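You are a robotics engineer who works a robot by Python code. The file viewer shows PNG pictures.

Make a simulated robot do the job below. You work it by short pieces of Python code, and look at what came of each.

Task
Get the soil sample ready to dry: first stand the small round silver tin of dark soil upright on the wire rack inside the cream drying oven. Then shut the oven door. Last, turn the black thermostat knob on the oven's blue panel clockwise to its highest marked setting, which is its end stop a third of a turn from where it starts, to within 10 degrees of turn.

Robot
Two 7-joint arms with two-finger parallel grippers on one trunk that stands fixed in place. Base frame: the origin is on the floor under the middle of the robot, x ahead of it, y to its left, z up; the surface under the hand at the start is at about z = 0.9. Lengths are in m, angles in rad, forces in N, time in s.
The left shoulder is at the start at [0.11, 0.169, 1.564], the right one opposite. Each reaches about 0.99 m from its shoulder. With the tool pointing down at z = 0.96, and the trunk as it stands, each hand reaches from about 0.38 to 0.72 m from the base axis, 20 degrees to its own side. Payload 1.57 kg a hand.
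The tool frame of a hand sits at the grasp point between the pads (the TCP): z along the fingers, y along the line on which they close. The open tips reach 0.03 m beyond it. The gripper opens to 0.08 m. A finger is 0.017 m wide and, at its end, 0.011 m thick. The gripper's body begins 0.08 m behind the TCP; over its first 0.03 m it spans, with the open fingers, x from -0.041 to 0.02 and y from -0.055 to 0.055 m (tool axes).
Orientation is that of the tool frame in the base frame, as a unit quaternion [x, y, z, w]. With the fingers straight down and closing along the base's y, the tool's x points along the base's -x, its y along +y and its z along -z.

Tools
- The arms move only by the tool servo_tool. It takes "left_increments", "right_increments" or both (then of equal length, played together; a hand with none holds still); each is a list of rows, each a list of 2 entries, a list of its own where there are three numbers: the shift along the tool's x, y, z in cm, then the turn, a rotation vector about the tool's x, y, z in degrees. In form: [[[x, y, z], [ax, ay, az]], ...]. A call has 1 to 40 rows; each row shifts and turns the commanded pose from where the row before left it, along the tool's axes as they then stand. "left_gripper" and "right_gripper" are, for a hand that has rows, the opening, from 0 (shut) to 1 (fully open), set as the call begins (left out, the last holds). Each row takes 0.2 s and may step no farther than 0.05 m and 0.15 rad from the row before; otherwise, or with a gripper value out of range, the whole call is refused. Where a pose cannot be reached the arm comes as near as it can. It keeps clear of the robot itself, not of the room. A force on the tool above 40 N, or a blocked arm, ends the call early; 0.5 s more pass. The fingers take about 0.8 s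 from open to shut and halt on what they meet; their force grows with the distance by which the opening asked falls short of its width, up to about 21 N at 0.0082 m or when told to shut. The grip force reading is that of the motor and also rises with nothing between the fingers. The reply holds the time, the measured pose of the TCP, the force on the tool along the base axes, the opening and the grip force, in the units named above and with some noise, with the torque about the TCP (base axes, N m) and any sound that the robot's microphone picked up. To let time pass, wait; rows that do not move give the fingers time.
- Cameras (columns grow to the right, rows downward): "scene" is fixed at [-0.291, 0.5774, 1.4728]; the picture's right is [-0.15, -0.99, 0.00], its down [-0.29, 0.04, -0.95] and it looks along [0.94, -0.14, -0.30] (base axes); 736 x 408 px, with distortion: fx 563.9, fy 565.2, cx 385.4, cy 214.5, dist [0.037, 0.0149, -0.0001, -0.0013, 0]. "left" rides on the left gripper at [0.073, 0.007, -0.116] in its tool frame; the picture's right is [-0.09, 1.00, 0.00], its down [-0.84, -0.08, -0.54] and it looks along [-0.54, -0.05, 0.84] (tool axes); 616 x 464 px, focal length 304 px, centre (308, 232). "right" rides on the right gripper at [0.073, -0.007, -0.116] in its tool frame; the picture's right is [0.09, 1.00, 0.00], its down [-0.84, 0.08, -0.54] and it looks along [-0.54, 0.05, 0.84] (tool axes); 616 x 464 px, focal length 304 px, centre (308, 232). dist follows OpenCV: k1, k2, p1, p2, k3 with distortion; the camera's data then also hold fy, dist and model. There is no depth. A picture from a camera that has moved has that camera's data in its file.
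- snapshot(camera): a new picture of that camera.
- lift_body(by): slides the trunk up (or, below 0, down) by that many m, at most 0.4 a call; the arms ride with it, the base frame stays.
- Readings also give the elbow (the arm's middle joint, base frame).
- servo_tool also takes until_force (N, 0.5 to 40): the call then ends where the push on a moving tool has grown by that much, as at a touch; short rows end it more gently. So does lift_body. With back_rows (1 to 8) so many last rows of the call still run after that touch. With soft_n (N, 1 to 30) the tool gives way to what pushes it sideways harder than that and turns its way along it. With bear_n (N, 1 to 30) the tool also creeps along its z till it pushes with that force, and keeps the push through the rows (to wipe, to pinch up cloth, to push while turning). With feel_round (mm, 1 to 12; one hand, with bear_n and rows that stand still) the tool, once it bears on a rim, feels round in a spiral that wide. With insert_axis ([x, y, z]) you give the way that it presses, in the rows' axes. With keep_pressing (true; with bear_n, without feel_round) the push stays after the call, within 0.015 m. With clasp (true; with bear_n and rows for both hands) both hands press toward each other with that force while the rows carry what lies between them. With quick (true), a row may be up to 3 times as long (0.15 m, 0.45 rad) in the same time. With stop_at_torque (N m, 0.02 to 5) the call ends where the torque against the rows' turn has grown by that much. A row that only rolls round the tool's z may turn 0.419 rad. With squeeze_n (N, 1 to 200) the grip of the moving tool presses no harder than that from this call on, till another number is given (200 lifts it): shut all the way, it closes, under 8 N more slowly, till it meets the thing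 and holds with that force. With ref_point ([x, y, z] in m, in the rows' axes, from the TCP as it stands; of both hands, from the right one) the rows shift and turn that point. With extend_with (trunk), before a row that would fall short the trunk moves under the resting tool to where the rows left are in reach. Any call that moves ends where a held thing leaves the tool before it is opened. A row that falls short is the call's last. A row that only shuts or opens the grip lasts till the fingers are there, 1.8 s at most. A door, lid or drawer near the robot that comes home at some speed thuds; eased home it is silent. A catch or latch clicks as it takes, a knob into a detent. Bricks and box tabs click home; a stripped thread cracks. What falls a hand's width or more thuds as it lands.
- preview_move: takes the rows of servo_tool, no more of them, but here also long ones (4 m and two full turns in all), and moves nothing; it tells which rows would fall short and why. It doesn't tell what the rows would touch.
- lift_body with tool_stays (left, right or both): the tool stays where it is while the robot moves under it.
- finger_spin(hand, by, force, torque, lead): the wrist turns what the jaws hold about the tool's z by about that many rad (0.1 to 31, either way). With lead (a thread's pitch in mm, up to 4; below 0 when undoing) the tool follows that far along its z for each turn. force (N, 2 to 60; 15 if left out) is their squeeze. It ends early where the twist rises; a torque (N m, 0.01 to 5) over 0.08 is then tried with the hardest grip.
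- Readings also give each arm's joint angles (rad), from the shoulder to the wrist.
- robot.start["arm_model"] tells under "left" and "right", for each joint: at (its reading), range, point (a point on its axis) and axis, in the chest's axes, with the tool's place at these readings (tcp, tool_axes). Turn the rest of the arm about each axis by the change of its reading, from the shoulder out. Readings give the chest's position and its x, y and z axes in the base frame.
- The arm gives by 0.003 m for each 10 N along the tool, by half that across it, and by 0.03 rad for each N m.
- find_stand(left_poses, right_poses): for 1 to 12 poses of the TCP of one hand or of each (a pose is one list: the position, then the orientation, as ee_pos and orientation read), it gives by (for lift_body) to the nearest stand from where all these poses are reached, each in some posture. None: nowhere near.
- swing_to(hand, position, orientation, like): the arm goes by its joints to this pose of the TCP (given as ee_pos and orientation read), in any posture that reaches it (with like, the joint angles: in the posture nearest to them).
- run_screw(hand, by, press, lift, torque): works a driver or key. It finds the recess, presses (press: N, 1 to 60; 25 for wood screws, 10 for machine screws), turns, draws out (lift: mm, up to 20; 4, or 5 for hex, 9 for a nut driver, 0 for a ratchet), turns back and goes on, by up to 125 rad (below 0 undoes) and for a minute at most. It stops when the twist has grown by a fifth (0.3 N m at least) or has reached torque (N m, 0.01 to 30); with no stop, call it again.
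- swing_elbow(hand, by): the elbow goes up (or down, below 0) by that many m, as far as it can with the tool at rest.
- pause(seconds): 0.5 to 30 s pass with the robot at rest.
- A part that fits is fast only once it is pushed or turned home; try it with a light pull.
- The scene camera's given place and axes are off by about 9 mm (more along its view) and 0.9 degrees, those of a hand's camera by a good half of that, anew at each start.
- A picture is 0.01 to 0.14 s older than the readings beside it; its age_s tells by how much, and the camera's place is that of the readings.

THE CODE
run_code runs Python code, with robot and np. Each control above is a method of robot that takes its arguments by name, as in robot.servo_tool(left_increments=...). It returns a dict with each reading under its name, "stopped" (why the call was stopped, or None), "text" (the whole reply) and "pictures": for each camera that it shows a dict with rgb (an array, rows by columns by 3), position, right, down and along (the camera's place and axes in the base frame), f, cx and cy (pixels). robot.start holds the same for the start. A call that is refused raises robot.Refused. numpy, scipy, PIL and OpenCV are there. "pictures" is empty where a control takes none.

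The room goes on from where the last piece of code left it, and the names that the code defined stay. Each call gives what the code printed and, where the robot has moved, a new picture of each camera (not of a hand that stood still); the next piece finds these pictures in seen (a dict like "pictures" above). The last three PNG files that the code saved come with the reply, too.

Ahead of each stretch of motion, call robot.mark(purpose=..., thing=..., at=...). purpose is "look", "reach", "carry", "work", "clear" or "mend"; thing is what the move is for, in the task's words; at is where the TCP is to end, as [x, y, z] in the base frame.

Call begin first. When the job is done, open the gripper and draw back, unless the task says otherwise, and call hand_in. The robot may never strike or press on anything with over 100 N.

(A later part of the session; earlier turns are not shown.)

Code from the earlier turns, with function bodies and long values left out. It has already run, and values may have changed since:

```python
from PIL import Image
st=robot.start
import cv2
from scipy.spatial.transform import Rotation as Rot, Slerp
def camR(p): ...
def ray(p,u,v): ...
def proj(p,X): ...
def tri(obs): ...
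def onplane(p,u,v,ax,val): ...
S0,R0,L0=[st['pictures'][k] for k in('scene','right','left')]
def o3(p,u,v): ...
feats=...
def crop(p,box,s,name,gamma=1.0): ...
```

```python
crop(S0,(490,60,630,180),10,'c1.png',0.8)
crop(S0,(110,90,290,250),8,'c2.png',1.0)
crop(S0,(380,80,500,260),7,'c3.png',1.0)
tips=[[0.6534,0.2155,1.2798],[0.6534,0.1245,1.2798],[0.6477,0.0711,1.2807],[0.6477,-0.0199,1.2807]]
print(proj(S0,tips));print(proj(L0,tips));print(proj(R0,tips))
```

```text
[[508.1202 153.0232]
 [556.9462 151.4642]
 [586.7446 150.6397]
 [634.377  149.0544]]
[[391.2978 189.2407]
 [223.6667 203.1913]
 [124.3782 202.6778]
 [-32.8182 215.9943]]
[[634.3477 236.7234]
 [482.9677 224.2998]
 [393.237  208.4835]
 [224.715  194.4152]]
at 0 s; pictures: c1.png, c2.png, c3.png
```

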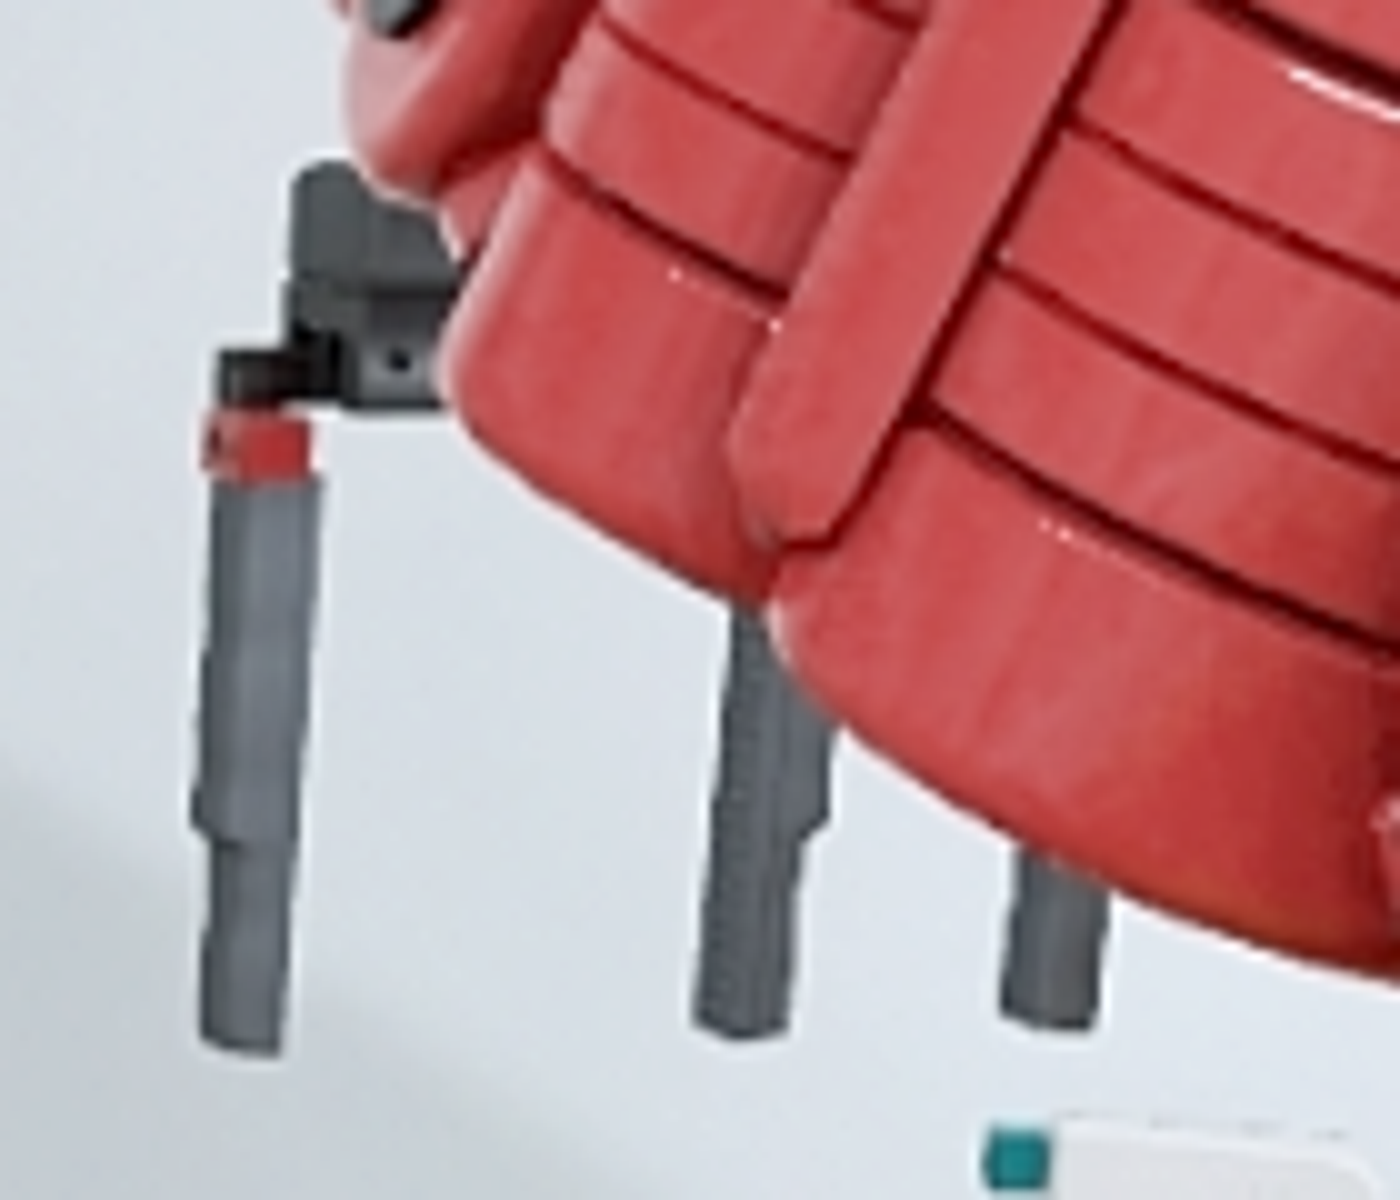

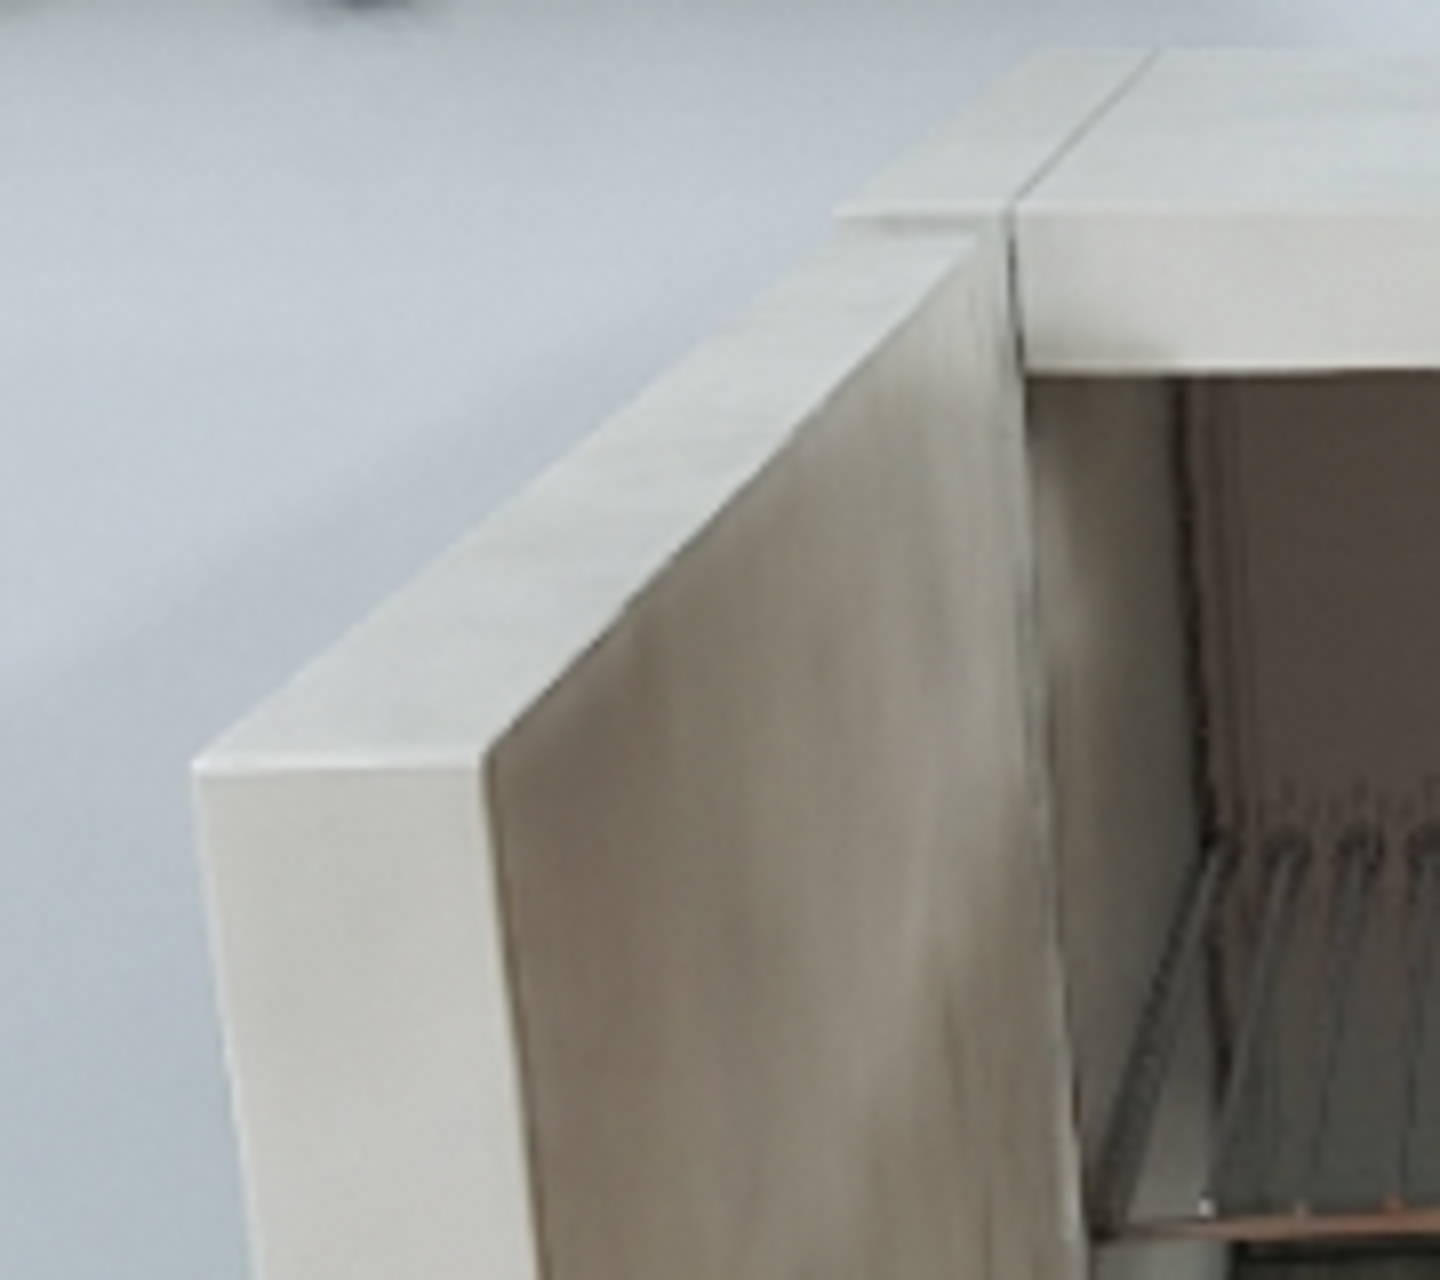

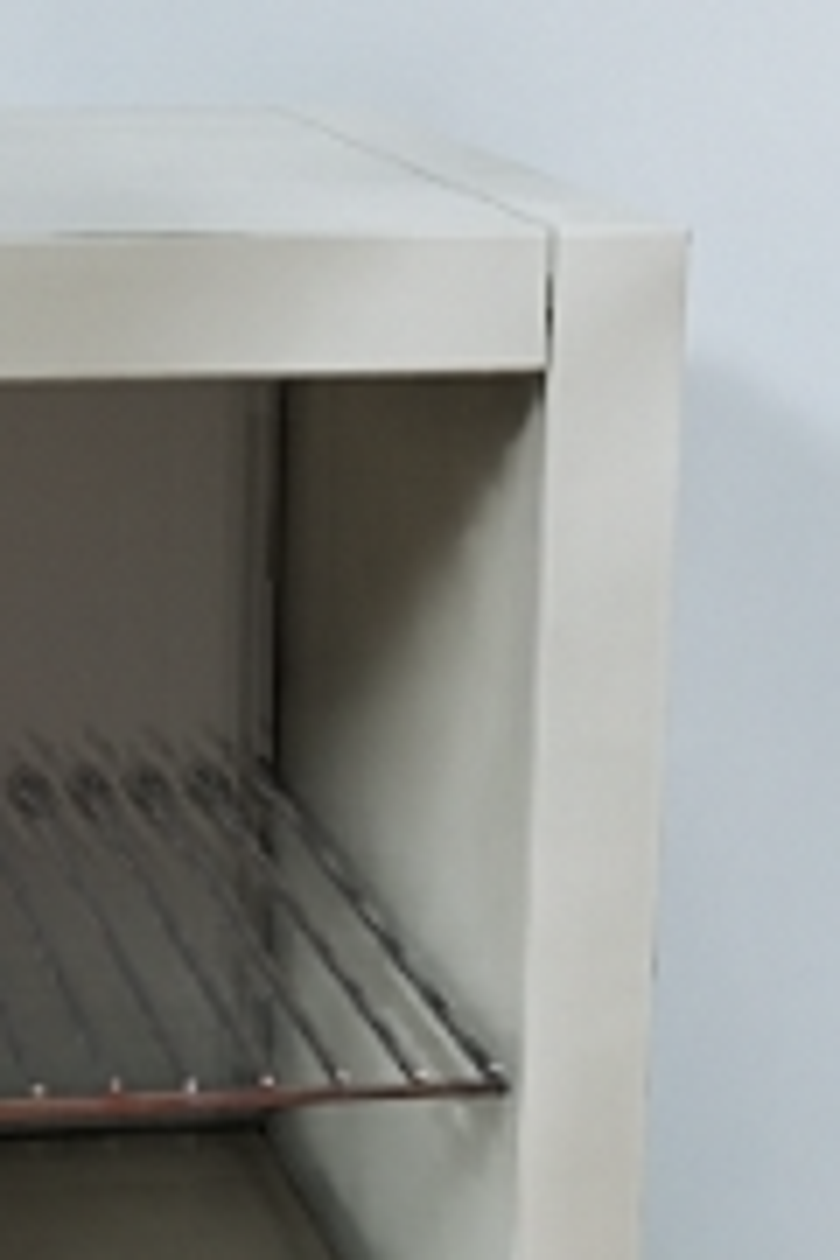

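```python
from scipy.optimize import least_squares
def adj(p,e):
    # e: 3 shift + 3 rotvec in the camera's own axes
    R=camR(p);q=dict(p);q['position']=np.array(p['position'])+R@e[:3]
    R2=R@Rot.from_rotvec(e[3:]).as_matrix();q['right'],q['down'],q['along']=R2.T;return q
def c(box,s,u,v): return (box[0]+(u+.5)/s-.5, box[1]+(v+.5)/s-.5)
f3=lambda u,v:c((0,0),3,u,v)
A=lambda u,v:c((340,300),10,u,v); B=lambda u,v:c((456,0),8,u,v); C=lambda u,v:c((370,0),7,u,v)
D=lambda u,v:c((490,60),10,u,v); E=lambda u,v:c((110,90),8,u,v); F=lambda u,v:c((380,80),7,u,v)
P0=dict(ox=.664,oy=.281,yaw=0,W=.44,t=.035,zb=.975,zt=1.33,zblue=.905,dblue=.015,dep=.35,rz=1.12,rx=.02,kx=-.035,ky=.16,kz=.94,sx=-.02,sy=.05,sz=.94,
 tx=.554,ty=.334,tz=.935,wx=1.15,wy=-.04,wz=.9,bx=.49,by=.17,bz=.9,ft=.03,fw=.0455,bbx=1.15,bby=.17)
names=list(P0)
def ov(P,a,b,z):
    cs,sn=np.cos(P['yaw']),np.sin(P['yaw']);return np.array([P['ox']+cs*a-sn*b,P['oy']+sn*a+cs*b,z])
def pts(P):
    return [
 (ov(P,0,0,P['zb']),dict(s=A(1283,140),r=B(237,1062),l=C(147,709))),
 (ov(P,0,P['t'],P['zb']),dict(s=A(1115,150),r=B(440,1075),l=C(335,694))),
 (ov(P,-P['dblue'],0,P['zblue']),dict(s=A(1290,548),r=B(68,882),l=C(72,570))),
 (ov(P,0,0,P['zt']),dict(s=F(688,232))),
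 (ov(P,0,P['t'],P['zt']),dict(s=F(552,233))),
 (ov(P,0,P['t'],P['zt']-P['t']),dict(s=F(546,371))),
 (ov(P,0,P['W'],P['zt']),dict(s=E(832,213))),
 (ov(P,0,P['W']-P['t'],P['zt']),dict(s=E(1012,208))),
 (ov(P,0,P['W']-P['t'],P['zt']-P['t']),dict(s=E(1025,374))),
 (ov(P,0,P['W']-P['t'],P['zb']),dict(s=f3(752,982))),
 (ov(P,P['dep'],P['W']-P['t'],P['zt']),dict(s=E(1160,50))),
 (ov(P,P['dep'],P['t'],P['zt']),dict(s=F(278,106))),
 (ov(P,P['kx'],P['ky'],P['kz']),dict(s=A(488,496),r=B(1010,888),l=C(928,403))),
 (ov(P,P['sx'],P['sy'],P['sz']),dict(s=A(1057,405),r=B(440,912),l=C(362,537))),
 ([P['tx'],P['ty'],P['tz']],dict(s=A(1143,695),r=B(645,385))),
 ([P['wx'],P['wy'],P['wz']],dict(s=f3(1588,775),r=f3(803,925),l=f3(738,934))),
 ([P['bbx'],P['bby'],P['bz']],dict(r=f3(1023,928),l=f3(955,909))),
 ([.6534,.17+P['fw'],1.3098-P['ft']],dict(s=D(241,1050))),
 ([.6534,.17-P['fw'],1.3098-P['ft']],dict(s=D(741,1033))),
 ([.6477,.0256+P['fw'],1.3107-P['ft']],dict(s=D(1049,1026))),
 ([.6534,.17+P['fw']-.0055,1.3098-P['ft']],dict(l=f3(1135,566))),
 ([.6534,.17-P['fw']+.0055,1.3098-P['ft']],dict(l=f3(686,610))),
 ([.6477,.0256+P['fw']-.0055,1.3107-P['ft']],dict(r=f3(1147,620))),
 ([.6477,.0256-P['fw']+.0055,1.3107-P['ft']],dict(r=f3(684,584))),
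 ([P['bx'],P['by'],P['bz']],dict(s=f3(1693,1193))),
 ]
def unpack(x):
    P=dict(zip(names,x[18:]));cams=dict(s=adj(S0,x[:6]),r=adj(R0,x[6:12]),l=adj(L0,x[12:18]));return P,cams
def res(x):
    P,cams=unpack(x);r=[]
    for X,o in pts(P):
        for k,uv in o.items(): r+=list((proj(cams[k],X)[0]-uv)/0.8)
    r+=list(x[:6]/np.array([.006,.006,.01,.011,.011,.011]))
    r+=list(x[6:12]/np.array([.003,.003,.004,.006,.006,.006]))+list(x[12:18]/np.array([.003,.003,.004,.006,.006,.006]))
    r+=[(P['ft']-.03)/.002,(P['fw']-.0455)/.001,(P['rz']-1.12),(P['rx']-.02),(P['by']-P['bby'])/.01]
    return np.array(r)
sol=least_squares(res,np.r_[np.zeros(18),list(P0.values())],x_scale=0.01)
P,cams=unpack(sol.x);eS,eR,eL=sol.x[:6],sol.x[6:12],sol.x[12:18]
cov=np.linalg.inv(sol.jac.T@sol.jac);sd=np.sqrt(np.diag(cov))
print(eS,eR,eL,sol.cost)
print({k:(round(P[k],4),round(s,4)) for k,s in zip(names,sd[18:])})
for X,o in pts(P): print(np.array(X),{k:(proj(cams[k],X)[0]-uv).round(1).tolist() for k,uv in o.items()})
S=cams['s']
print('door top',[onplane(S,*E(*q),2,P['zt']-.002) for q in [(192,767),(487,758),(980,235),(835,232)]])
```

```text
[ 0.0011 -0.008  -0.0003  0.0108 -0.0118 -0.0061] [0.0014 0.0004 0.0041 0.0007 0.0047 0.0073] [ 0.0028  0.0002  0.0016 -0.0002 -0.0044  0.0015] 12.954846335862522
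{'ox': (np.float64(0.666), np.float64(0.0017)), 'oy': (np.float64(0.2829), np.float64(0.0014)), 'yaw': (np.float64(-0.0027), np.float64(0.0055)), 'W': (np.float64(0.443), np.float64(0.0036)), 't': (np.float64(0.0348), np.float64(0.0006)), 'zb': (np.float64(0.9882), np.float64(0.0032)), 'zt': (np.float64(1.3701), np.float64(0.002)), 'zblue': (np.float64(0.908), np.float64(0.0039)), 'dblue': (np.float64(0.0146), np.float64(0.001)), 'dep': (np.float64(0.3595), np.float64(0.0094)), 'rz': (np.float64(1.12), np.float64(1.0)), 'rx': (np.float64(0.02), np.float64(1.0)), 'kx': (np.float64(-0.0342), np.float64(0.0012)), 'ky': (np.float64(0.1599), np.float64(0.0016)), 'kz': (np.float64(0.9427), np.float64(0.0039)), 'sx': (np.float64(-0.0213), np.float64(0.001)), 'sy': (np.float64(0.0501), np.float64(0.0011)), 'sz': (np.float64(0.9474), np.float64(0.0037)), 'tx': (np.float64(0.5602), np.float64(0.002)), 'ty': (np.float64(0.3369), np.float64(0.0019)), 'tz': (np.float64(0.9372), np.float64(0.0037)), 'wx': (np.float64(1.1263), np.float64(0.0077)), 'wy': (np.float64(-0.0255), np.float64(0.003)), 'wz': (np.float64(0.9115), np.float64(0.0059)), 'bx': (np.float64(0.505), np.float64(0.0115)), 'by': (np.float64(0.1563), np.float64(0.0061)), 'bz': (np.float64(0.9028), np.float64(0.0088)), 'ft': (np.float64(0.0298), np.float64(0.0017)), 'fw': (np.float64(0.0459), np.float64(0.0005)), 'bbx': (np.float64(1.1241), np.float64(0.0096)), 'bby': (np.float64(0.1517), np.float64(0.0023))}
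[0.666  0.2829 0.9882] {'s': [0.5, -0.1], 'r': [0.7, -0.3], 'l': [0.4, 0.1]}
[0.6661 0.3178 0.9882] {'s': [-0.4, -0.0], 'r': [-1.0, 0.4], 'l': [-0.2, -0.3]}
[0.6514 0.283  0.908 ] {'s': [0.1, 0.4], 'r': [0.6, -0.1], 'l': [-0.2, 0.4]}
[0.666  0.2829 1.3701] {'s': [0.3, -0.3]}
[0.6661 0.3178 1.3701] {'s': [0.1, -0.2]}
[0.6661 0.3178 1.3353] {'s': [0.1, 0.4]}
[0.6672 0.7259 1.3701] {'s': [-0.0, -0.7]}
[0.6671 0.6911 1.3701] {'s': [-0.4, -0.2]}
[0.6671 0.6911 1.3353] {'s': [-0.4, 0.4]}
[0.6671 0.6911 0.9882] {'s': [0.7, -0.2]}
[1.0266 0.6901 1.3701] {'s': [0.1, 0.5]}
[1.0256 0.3168 1.3701] {'s': [-0.4, 0.4]}
[0.6322 0.4429 0.9427] {'s': [-0.0, 0.1], 'r': [0.4, 0.2], 'l': [-0.4, -0.0]}
[0.6448 0.3331 0.9474] {'s': [-0.5, -0.3], 'r': [-0.2, -0.1], 'l': [-0.2, -0.2]}
[0.5602 0.3369 0.9372] {'s': [0.0, 0.0], 'r': [0.0, 0.0]}
[ 1.1263 -0.0255  0.9115] {'s': [-0.2, -0.1], 'r': [-0.2, 0.1], 'l': [-0.0, -0.2]}
[1.1241 0.1517 0.9028] {'r': [-0.2, -0.1], 'l': [0.2, 0.0]}
[0.6534 0.2159 1.28  ] {'s': [0.8, -0.3]}
[0.6534 0.1241 1.28  ] {'s': [0.3, 0.1]}
[0.6477 0.0715 1.2809] {'s': [-0.9, 0.1]}
[0.6534 0.2104 1.28  ] {'l': [0.4, 0.9]}
[0.6534 0.1296 1.28  ] {'l': [-0.1, -0.9]}
[0.6477 0.066  1.2809] {'r': [-0.3, -0.1]}
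[ 0.6477 -0.0148  1.2809] {'r': [0.3, 0.1]}
[0.505  0.1563 0.9028] {'s': [0.1, -0.0]}
door top [array([0.1936, 0.7201, 1.3681]), array([0.1942, 0.6913, 1.3681]), array([0.636 , 0.6933, 1.3681]), array([0.6432, 0.7219, 1.3681])]
at 0 s; pictures: none, as the robot has not moved
```

```python
Lc,Rc=cams['l'],cams['r']
print('rack R end',onplane(S,*F(508,1087),1,0.319),'L end',onplane(S,*E(1090,1237),1,0.690))
for x in(.676,.686,.696,.706):
    print(x,onplane(S,*F(508,1087),0,x),onplane(S,*f3(1050,720),0,x),onplane(S,*E(1090,1237),0,x),onplane(Lc,*f3(1500,420),0,x),onplane(Lc,*f3(1800,392),0,x))
print('rack back',onplane(S,*F(265,765),1,0.32),onplane(S,*E(1215,850),1,0.688))
print('tin rim')
rim=[onplane(Rc,*B(*q),2,P['tz']) for q in [(720,162),(853,300),(760,525),(560,612),(437,470),(550,240)]]+[onplane(S,*A(*q),2,P['tz']) for q in [(950,690),(1338,700),(1150,800),(1140,590)]]+[onplane(Lc,*C(*q),2,P['tz']) for q in [(232,40),(380,243),(572,100)]]
for r in rim: print(r,np.hypot(r[0]-P['tx'],r[1]-P['ty']))
print('tin bottom',onplane(S,*A(1150,1005),0,P['tx']-.029))
print('knob',[onplane(S,*A(*q),0,.636) for q in [(403,495),(575,490),(488,410),(488,580)]],[onplane(Lc,*C(*q),2,.943) for q in [(826,430),(1030,412),(925,390),(930,450)]])
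for x in (.215,.23,.245): print('handle',x,[onplane(S,*f3(*q),0,x) for q in [(450,948),(385,985),(412,1200),(480,1220)]])
print('door bottom',onplane(S,*f3(747,985),1,.692),onplane(S,*f3(710,1220),1,.692))
print('bench front',onplane(S,*f3(1693,1193),2,.9),onplane(S,*f3(1250,1222),2,.9),onplane(Rc,*f3(1410,3),2,.9),onplane(Rc,*f3(1845,50),2,.9))
print('scale',onplane(S,*f3(60,985),2,.9))
crop(S0,(230,170,470,260),8,'c1.png',0.7)
crop(S0,(100,290,260,408),9,'c2.png',0.8)
crop(L0,(470,100,616,240),8,'c3.png',0.8)
```

```text
rack R end [0.6724 0.319  1.1467] L end [0.6655 0.69   1.1481]
0.676 [0.676  0.318  1.1454] [0.676  0.5082 1.1446] [0.676  0.6913 1.1445] [0.676  0.3425 1.1538] [0.676  0.428  1.1535]
0.686 [0.686  0.3154 1.142 ] [0.686  0.5075 1.1411] [0.686  0.6925 1.141 ] [0.686  0.3598 1.1247] [0.686  0.4544 1.1244]
0.696 [0.696  0.3127 1.1385] [0.696  0.5068 1.1376] [0.696  0.6936 1.1375] [0.696  0.377  1.0956] [0.696  0.4807 1.0952]
0.706 [0.706 0.31  1.135] [0.706  0.5061 1.1341] [0.706  0.6948 1.134 ] [0.706  0.3943 1.0665] [0.706  0.5071 1.0661]
rack back [1.0057 0.32   1.1513] [1.0095 0.688  1.1453]
tin rim
[0.5288 0.3336 0.9372] 0.0315473224973655
[0.5452 0.366  0.9372] 0.03276626579567722
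[0.5786 0.3676 0.9372] 0.03589473937443384
[0.595  0.3388 0.9372] 0.03485424866484533
[0.5756 0.3067 0.9372] 0.03383187729102136
[0.5416 0.3106 0.9372] 0.032144074710131434
[0.5662 0.3702 0.9372] 0.03384590100694288
[0.5544 0.3034 0.9372] 0.03397974662531427
[0.5286 0.3439 0.9372] 0.032367253723196994
[0.594  0.3287 0.9372] 0.034803565317968986
[0.5608 0.304  0.9372] 0.03282554471525247
[0.5953 0.3347 0.9372] 0.035161270117514604
[0.576  0.368  0.9372] 0.03486757683357092
tin bottom [0.5312 0.3417 0.8953]
knob [array([0.636 , 0.4583, 0.9422]), array([0.636 , 0.426 , 0.9408]), array([0.636 , 0.4424, 0.9585]), array([0.636 , 0.4423, 0.9233])] [array([0.6351, 0.4243, 0.943 ]), array([0.6358, 0.4637, 0.943 ]), array([0.6299, 0.4421, 0.943 ]), array([0.6407, 0.4457, 0.943 ])]
handle 0.215 [array([0.215 , 0.7269, 1.2392]), array([0.215 , 0.7469, 1.2282]), array([0.215 , 0.7473, 1.1521]), array([0.215 , 0.7277, 1.1426])]
handle 0.23 [array([0.23  , 0.7314, 1.2321]), array([0.23  , 0.752 , 1.2207]), array([0.23  , 0.7524, 1.1423]), array([0.23  , 0.7322, 1.1325])]
handle 0.245 [array([0.245 , 0.7359, 1.2249]), array([0.245 , 0.7571, 1.2132]), array([0.245 , 0.7575, 1.1325]), array([0.245 , 0.7367, 1.1224])]
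door bottom [0.6391 0.692  1.0006] [0.4414 0.692  0.9798]
bench front [0.5087 0.1544 0.9   ] [0.5142 0.412  0.9   ] [0.5138 0.2417 0.9   ] [0.5126 0.4535 0.9   ]
scale [0.9049 1.192  0.9   ]
at 0 s; pictures: c1.png, c2.png, c3.png
```

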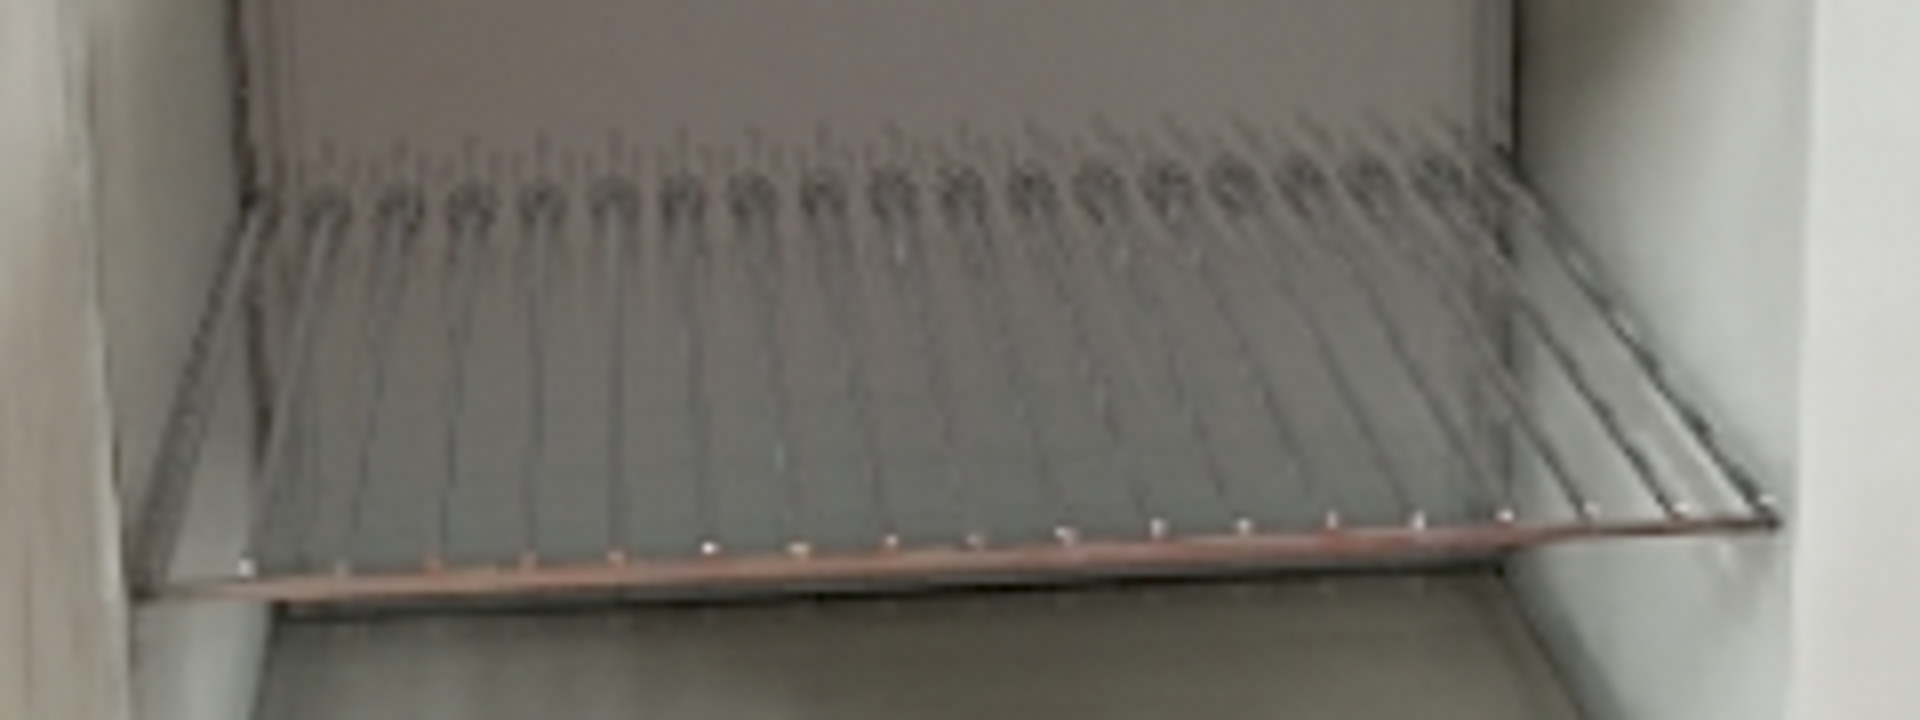

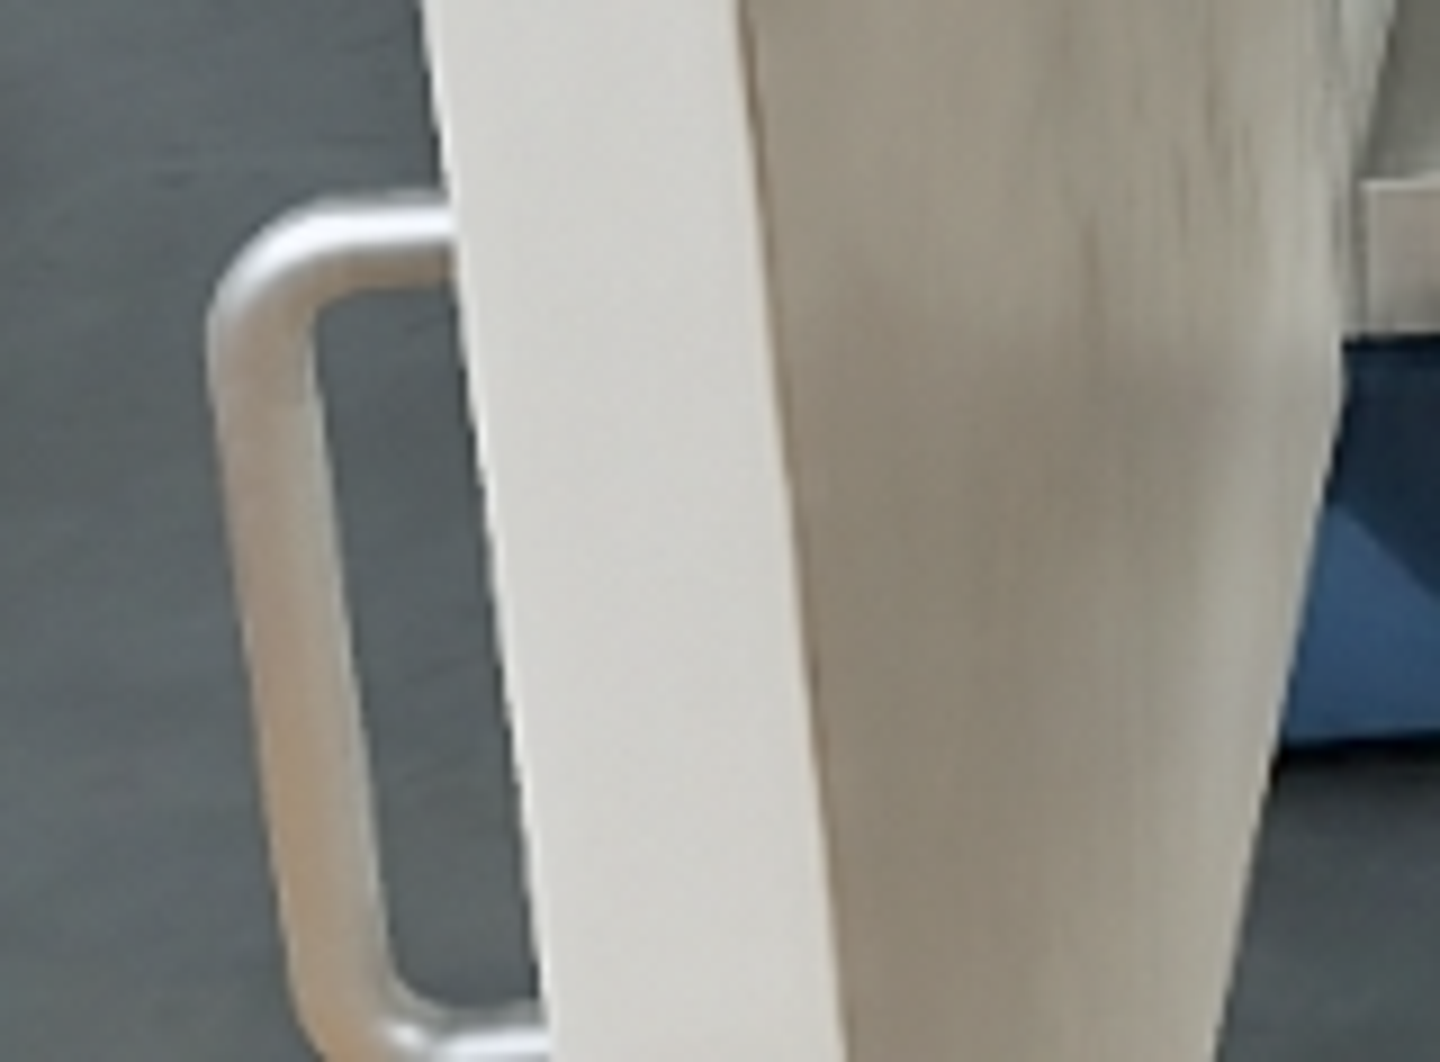

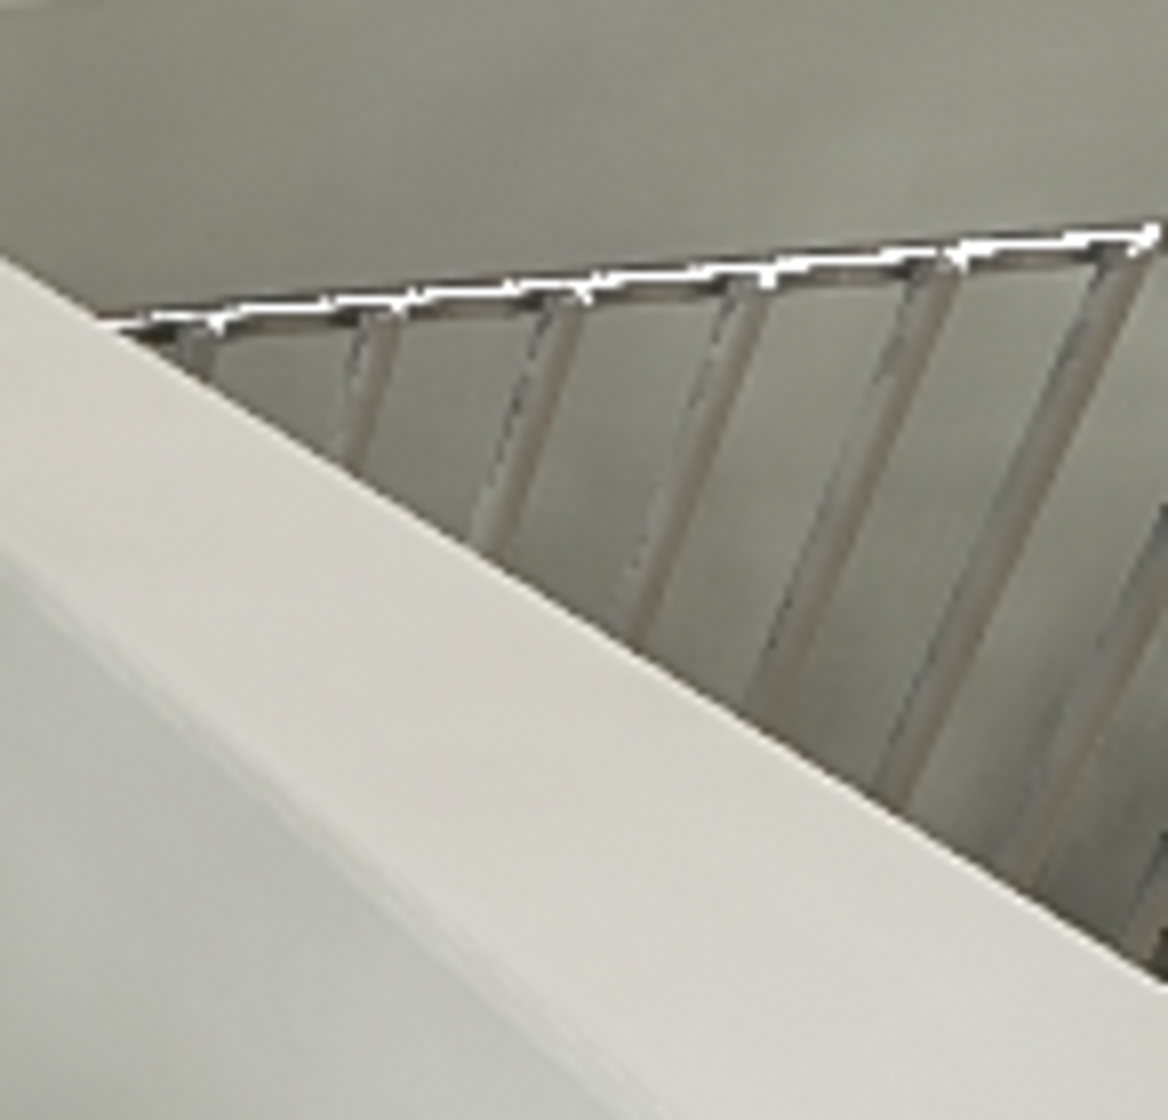

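```python
AM=st['arm_model']
CH0=np.array(st['chest position']);CHA=np.array(st['chest axes']).T
def fk(q,hand='left',ch=None,full=False):
    m=AM[hand];ch=CH0 if ch is None else np.array(ch)
    R=np.eye(3);t=np.zeros(3);ps=[];axs=[]
    for i in range(7):
        p=np.array(m['point'][i]);a=np.array(m['axis'][i])
        ps.append(ch+CHA@(R@p+t));axs.append(CHA@R@a)
        Ri=Rot.from_rotvec(a*(q[i]-m['at'][i])).as_matrix()
        t=R@(p-Ri@p)+t;R=R@Ri
    pos=ch+CHA@(R@np.array(m['tcp'])+t);Rt=CHA@R@np.array(m['tool_axes']).T
    return (pos,Rt,np.array(ps),np.array(axs)) if full else (pos,Rt)
q0=np.array(AM['left']['at']);print(fk(q0,full=True))
def tool(pitch,yaw=0,roll=0):
    # pitch below horizontal, yaw about base z; roll 0: camera under the hand, 180: camera on top
    R0=np.array([[0,0,1],[0,1,0],[-1,0,0]],float)
    return Rot.from_euler('ZY',[yaw,pitch],degrees=True).as_matrix()@R0@Rot.from_euler('z',roll,degrees=True).as_matrix()
print(tool(90))
def rows_from(poses):
    rows=[]
    for (p0,Ra),(p1,Rb) in zip(poses[:-1],poses[1:]):
        rows.append([(Ra.T@(np.array(p1)-p0)*100).tolist(),Rot.from_matrix(Ra.T@Rb).as_rotvec(degrees=True).tolist()])
    return rows
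cur=(np.array(st['left_ee_pos']),Rot.from_quat(st['left_orientation']).as_matrix())
r=robot.preview_move(left_increments=rows_from([cur,([.5,.22,1.15],tool(55)),([.48,.336,.97],tool(25)),([.562,.336,.92],tool(25))]))
print(r)
r=robot.preview_move(left_increments=rows_from([cur,([.5,.22,1.15],tool(55,0,90)),([.48,.336,.97],tool(25,0,180)),([.562,.336,.92],tool(25,0,180))]))
print(r)
```

```text
(array([0.6506, 0.1691, 1.3128]), array([[-1.    , -0.0003,  0.0028],
       [-0.0003,  1.    , -0.0006],
       [-0.0028, -0.0006, -1.    ]]), array([[0.1101, 0.1691, 1.5644],
       [0.1708, 0.236 , 1.4184],
       [0.2589, 0.2911, 1.4585],
       [0.4696, 0.2337, 1.5287],
       [0.5171, 0.2168, 1.5565],
       [0.65  , 0.1692, 1.5278],
       [0.6502, 0.1692, 1.4678]]), array([[ 0.    , -0.    ,  1.    ],
       [ 2.2221, -2.0154, -0.0001],
       [-0.5007, -0.5521,  1.856 ],
       [-0.5946, -3.7447, -1.2743],
       [-0.8245,  0.2952, -0.4828],
       [ 1.0106,  2.8247,  0.0013],
       [-0.0028,  0.0006,  1.    ]]))
[[-1.  0.  0.]
 [ 0.  1.  0.]
 [-0.  0. -1.]]
{'stopped': None, 'text': 'left hand would fall short: row 1, 2, 3 (row 1: joint 3, 5, 6 at its end (1 is at the shoulder); short by 0.204 m and 0.559 rad; another posture of the arm reaches the last pose; with extend_with the robot looks for a place from which the rows are in reach)', 'left hand would fall short': 'row 1, 2, 3 (row 1: joint 3, 5, 6 at its end (1 is at the shoulder); short by 0.204 m and 0.559 rad; another posture of the arm reaches the last pose; with extend_with the robot looks for a place from which the rows are in reach)', 'pictures': {}}
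{'stopped': None, 'text': 'left hand would fall short: row 1, 2, 3 (row 1: joint 2, 3, 5, 6 at its end (1 is at the shoulder); short by 0.204 m and 1.484 rad; another posture of the arm reaches the last pose; with extend_with the robot looks for a place from which the rows are in reach)', 'left hand would fall short': 'row 1, 2, 3 (row 1: joint 2, 3, 5, 6 at its end (1 is at the shoulder); short by 0.204 m and 1.484 rad; another posture of the arm reaches the last pose; with extend_with the robot looks for a place from which the rows are in reach)', 'pictures': {}}
at 0 s; pictures: scene
```

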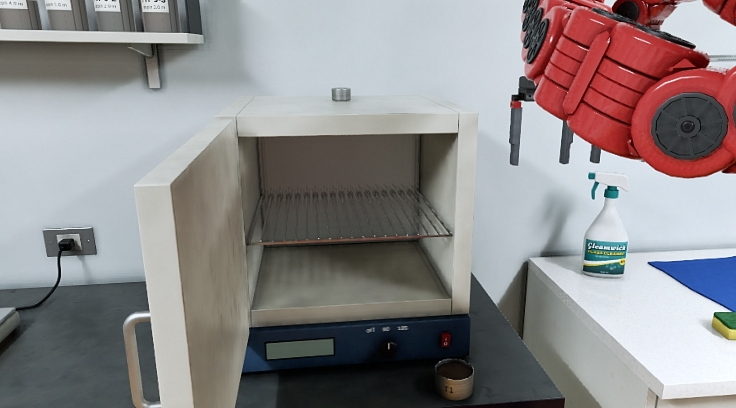

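```python
qr=np.array(AM['right']['at']);p,R,ps,ax=fk(qr,'left',full=True);print(p,R,ps,sep='\n');print(fk(qr,'right',full=True)[2])
LIM=np.array(AM['left']['range']);SC=np.linalg.norm(AM['left']['axis'],axis=1);print(SC,np.degrees(LIM*SC[:,None]))
def jac(q,hand='left',ch=None):
    p,R,ps,ax=fk(q,hand,ch,True);return p,R,np.vstack([np.cross(ax,p-ps).T,ax.T]),ps
def ik(pos,Rt,qs,hand='left',ch=None,it=100,marg=0.0):
    q=np.clip(np.array(qs,float),LIM[:,0]+marg/SC,LIM[:,1]-marg/SC)
    for _ in range(it):
        p,R,J,ps=jac(q,hand,ch);e=np.r_[np.array(pos)-p,0.25*Rot.from_matrix(Rt@R.T).as_rotvec()]
        if np.linalg.norm(e)<2e-5:break
        J=J/SC;J[3:]*=.25;free=np.ones(7,bool)
        for k in range(3):
            Jf=J*free;dq=Jf.T@np.linalg.solve(Jf@Jf.T+1e-4*np.eye(6),e)
            dq*=min(1,.3/max(np.abs(dq).max(),1e-9))
            qn=q+dq/SC;hit=((qn<LIM[:,0]+marg/SC-1e-9)&(q<=LIM[:,0]+marg/SC+1e-6))|((qn>LIM[:,1]-marg/SC+1e-9)&(q>=LIM[:,1]-marg/SC-1e-6))
            if not hit.any():break
            free&=~hit
        q=np.clip(qn,LIM[:,0]+marg/SC,LIM[:,1]-marg/SC)
    return q,np.linalg.norm(e)
rng=np.random.default_rng(0)
def sols(pos,Rt,n=30,hand='left',ch=None,marg=0.05):
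    out=[]
    for i in range(n):
        q,e=ik(pos,Rt,rng.uniform(LIM[:,0],LIM[:,1]),hand,ch,60,marg)
        if e<1e-3: out.append(q)
    return sorted(out,key=lambda q:(q[5]>0,q[2]))
for nm,pos,Rt in [('pick',[.562,.336,.92],tool(25,0,180)),('place',[.76,.43,1.172],tool(25,0,180))]:
    print(nm)
    for q in sols(pos,Rt): print(np.degrees(q*SC).round(0),fk(q,full=True)[2][3])
print(np.degrees(q0*SC))
```

```text
[0.5666 0.0208 1.4822]
[[-1.     -0.      0.0025]
 [-0.      1.     -0.0002]
 [-0.0025 -0.0002 -1.    ]]
[[0.1101 0.1691 1.5644]
 [0.1971 0.1937 1.4184]
 [0.3026 0.1941 1.4541]
 [0.4839 0.0787 1.5342]
 [0.525  0.0498 1.5622]
 [0.5661 0.0208 1.6972]
 [0.5662 0.0208 1.6372]]
[[ 0.1103 -0.1697  1.5644]
 [ 0.1962 -0.1939  1.4161]
 [ 0.3028 -0.2011  1.4528]
 [ 0.4858 -0.0856  1.5293]
 [ 0.527  -0.0566  1.5573]
 [ 0.6425  0.0244  1.5293]
 [ 0.6426  0.0244  1.4693]]
[1.     2.9999 2.0001 4.     1.     3.     1.    ] [[-141.0006  141.0006]
 [ -71.9989  110.9977]
 [ -72.002    72.002 ]
 [ -68.0011  148.    ]
 [-164.0035  164.0035]
 [-117.0019  117.0019]
 [-172.0036  172.0036]]
pick
[111. -21. -51.   4.  32. -15.  30.] [0.2919 0.2684 1.1735]
[120. -22. -50.  -9.  32.  -8.  23.] [0.2738 0.2902 1.1717]
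[ 55.   2. -31.  48.  62. -28.  65.] [0.3014 0.1898 1.1157]
[ 44.   4. -22.  53.  69. -26.  71.] [0.2899 0.1865 1.1023]
[ 42.  43. -12. -31. 146. -49.  -0.] [0.4121 0.3371 1.197 ]
[ 29.  43.   0. -29. 147. -53.   9.] [0.4216 0.3071 1.1922]
[ 20.  42.   8. -25. 148. -53.  15.] [0.4213 0.2861 1.1877]
[  9.   4.  11.  58. 105. -14.  80.] [0.2503 0.2066 1.0902]
[  3.   4.  16.  58. 114. -12.  79.] [0.2464 0.213  1.0945]
[  3.   3.  17.  58. 116. -11.  78.] [0.2459 0.2141 1.0954]
[  4.  36.  21. -15. 151. -50.  29.] [0.4055 0.2453 1.1751]
[ 121.  -12.  -36.   19. -153.   45. -143.] [0.2185 0.3039 1.1275]
[104.   4. -28. -17. -92.  36. 169.] [0.2046 0.3405 1.1122]
[  62.   -0.   -7.   76. -118.   57.  -91.] [0.2145 0.2467 1.0845]
[  60.    0.   -5.   75. -116.   56.  -91.] [0.2129 0.2491 1.0842]
[  50.    3.    5.   71. -105.   50.  -89.] [0.204  0.2692 1.0859]
[  50.    3.    6.   71. -104.   49.  -89.] [0.2036 0.2707 1.0863]
[  48.    4.    8.   70. -101.   48.  -90.] [0.2028 0.2742 1.0875]
[  48.    4.    8.   69. -101.   48.  -90.] [0.2027 0.2747 1.0877]
[  30.    5.   23.   48.  -64.   43. -112.] [0.2053 0.2949 1.1049]
[  30.    5.   23.   48.  -64.   43. -112.] [0.2054 0.2949 1.105 ]
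[  -8.   27.   42.  -56.  -26.   97. -153.] [0.3686 0.2563 1.185 ]
[ -13.   23.   43.  -51.  -21.   95. -147.] [0.3575 0.2422 1.1776]
[ -24.    1.   44.  -15.   -2.   71. -131.] [0.2728 0.2395 1.1468]
place
[ 73.  37. -60.   8.   1. -10. 129.] [0.3977 0.337  1.2573]
[ 66.  37. -54.  19.   7. -17. 127.] [0.4102 0.3191 1.2429]
[ 65.  38. -53.  20.   8. -18. 127.] [0.4113 0.3178 1.2416]
[ 64.  38. -52.  22.   9. -19. 127.] [0.413  0.3159 1.2396]
[ 46.  85. -32. -33. 134. -16.  37.] [0.4895 0.3488 1.419 ]
[ 29.  46.  -4.  41.  42. -33. 128.] [0.4395 0.297  1.2058]
[ 26.  84.  -3. -35. 123. -25.  44.] [0.5103 0.3221 1.4114]
[ 23.  47.   3.  40.  49. -33. 127.] [0.4407 0.2948 1.2088]
[ 18.  82.   9. -31. 115. -27.  51.] [0.5113 0.3057 1.3983]
[ 13.  79.  15. -27. 111. -28.  57.] [0.5095 0.2947 1.3865]
[ 13.  79.  16. -27. 110. -29.  57.] [0.5093 0.2937 1.3853]
[  4.  53.  28.  21.  79. -32. 108.] [0.4581 0.2713 1.2555]
[  2.  55.  29.  17.  82. -32. 104.] [0.4625 0.2682 1.2648]
[  1.  64.  31.   0.  92. -32.  88.] [0.4833 0.263  1.3089]
[  1.  61.  31.   4.  90. -32.  92.] [0.4786 0.2628 1.2983]
[ 80.  43. -65. -15.  -3.   5. 135.] [0.383  0.3759 1.2873]
[  77.   65.  -55.    9. -155.   29.  -51.] [0.3914 0.4297 1.3436]
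[  77.   59.  -51.  -29.  -48.   20. -169.] [0.3809 0.4359 1.315 ]
[  53.   41.  -28.   89. -161.   81.  -38.] [0.4078 0.3377 1.204 ]
[  29.   46.   19.   84. -133.   72.  -25.] [0.3876 0.3757 1.2154]
[  27.   46.   23.   82. -130.   70.  -25.] [0.386  0.3766 1.2206]
[  47.7701  111.8675  -58.7412   18.8412 -158.6933  118.7122 -160.303 ]
at 0 s; pictures: none, as the robot has not moved
```

```python
def Rx(a): c_,s_=np.cos(a),np.sin(a);return np.array([[1,0,0],[0,c_,-s_],[0,s_,c_]])
def Ry(a): c_,s_=np.cos(a),np.sin(a);return np.array([[c_,0,s_],[0,1,0],[-s_,0,c_]])
def Rz(a): c_,s_=np.cos(a),np.sin(a);return np.array([[c_,-s_,0],[s_,c_,0],[0,0,1]])
# chain hangs along -z at zero; (joint index, local axis, sign, length before it)
def chain(G):
    a,d2,l3,d3,l4,d4,l5,l6,d6,l7,lt=G
    return [(0,2,1,0),(1,1,-1,a),(1,1,-1,d2),(1,1,-1,d2),(2,0,1,l3),(2,0,1,d3),(3,1,-1,l4),(3,1,-1,d4),(3,1,-1,d4),(3,1,-1,d4),(4,2,1,l5),(5,1,-1,l6),(5,1,-1,d6),(5,1,-1,d6),(6,2,1,l7)],lt
G=np.array([.0845]+[.0577]*8+[.06,.155]);RF=[Rx,Ry,Rz]
SH=np.array([0.1101,0.1691,1.5644]);TOFF=np.eye(3)
def fk2(q,G_=None,dz=0):
    ch,lt=chain(G if G_ is None else G_);R=np.eye(3);p=SH+[0,0,dz];ps=[];axs=[];js=[]
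    for j,ax,sg,l in ch:
        p=p-R[:,2]*l;ps.append(p);axs.append(R[:,ax]*sg);js.append(j);R=R@RF[ax](sg*q[j])
    return p-R[:,2]*lt,R@TOFF,np.array(ps),np.array(axs),np.array(js)
last=[0,3,5,9,10,13,14]
tl=fk(q0,'left',full=True);tr=fk(qr,'right',full=True);M=np.array([1,-1,1])
def rs(Gx):
    a=fk2(q0,Gx);b=fk2(qr,Gx)
    return np.r_[(a[2][last]-tl[2]).ravel(),a[0]-tl[0],(b[2][last]-tr[2]*M).ravel(),b[0]-tr[0]*M,0.05*(Gx-G)]
print(np.abs(rs(G)).max())
s_=least_squares(rs,G);print(s_.x,np.abs(s_.fun).max());G=s_.x
a=fk2(q0);print(a[1].T@tl[1]);print(a[3][last],tl[3]/SC[:,None],sep='\n')
b=fk2(qr);print(b[1].T@(np.diag(M)@tr[1]@np.diag([1,-1,1])))
```

```text
0.003626161152902152
[0.0849 0.0577 0.0579 0.0572 0.0574 0.0576 0.0576 0.0545 0.0576 0.06   0.155 ] 0.0006066800000000261
[[-1.     -0.0004  0.0003]
 [-0.0004  1.      0.0001]
 [-0.0003  0.0001 -1.    ]]
[[ 0.      0.      1.    ]
 [ 0.7405 -0.6721 -0.    ]
 [-0.2504 -0.2758  0.928 ]
 [-0.1489 -0.9362 -0.3184]
 [-0.8245  0.2953 -0.4826]
 [ 0.3371  0.9415  0.0001]
 [-0.0025  0.0007  1.    ]]
[[ 0.     -0.      1.    ]
 [ 0.7407 -0.6718 -0.    ]
 [-0.2503 -0.276   0.928 ]
 [-0.1486 -0.9362 -0.3186]
 [-0.8245  0.2952 -0.4828]
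 [ 0.3369  0.9416  0.0004]
 [-0.0028  0.0006  1.    ]]
[[-1.      0.0004 -0.0005]
 [ 0.0004  1.     -0.    ]
 [ 0.0005 -0.     -1.    ]]
at 0 s; pictures: none, as the robot has not moved
```

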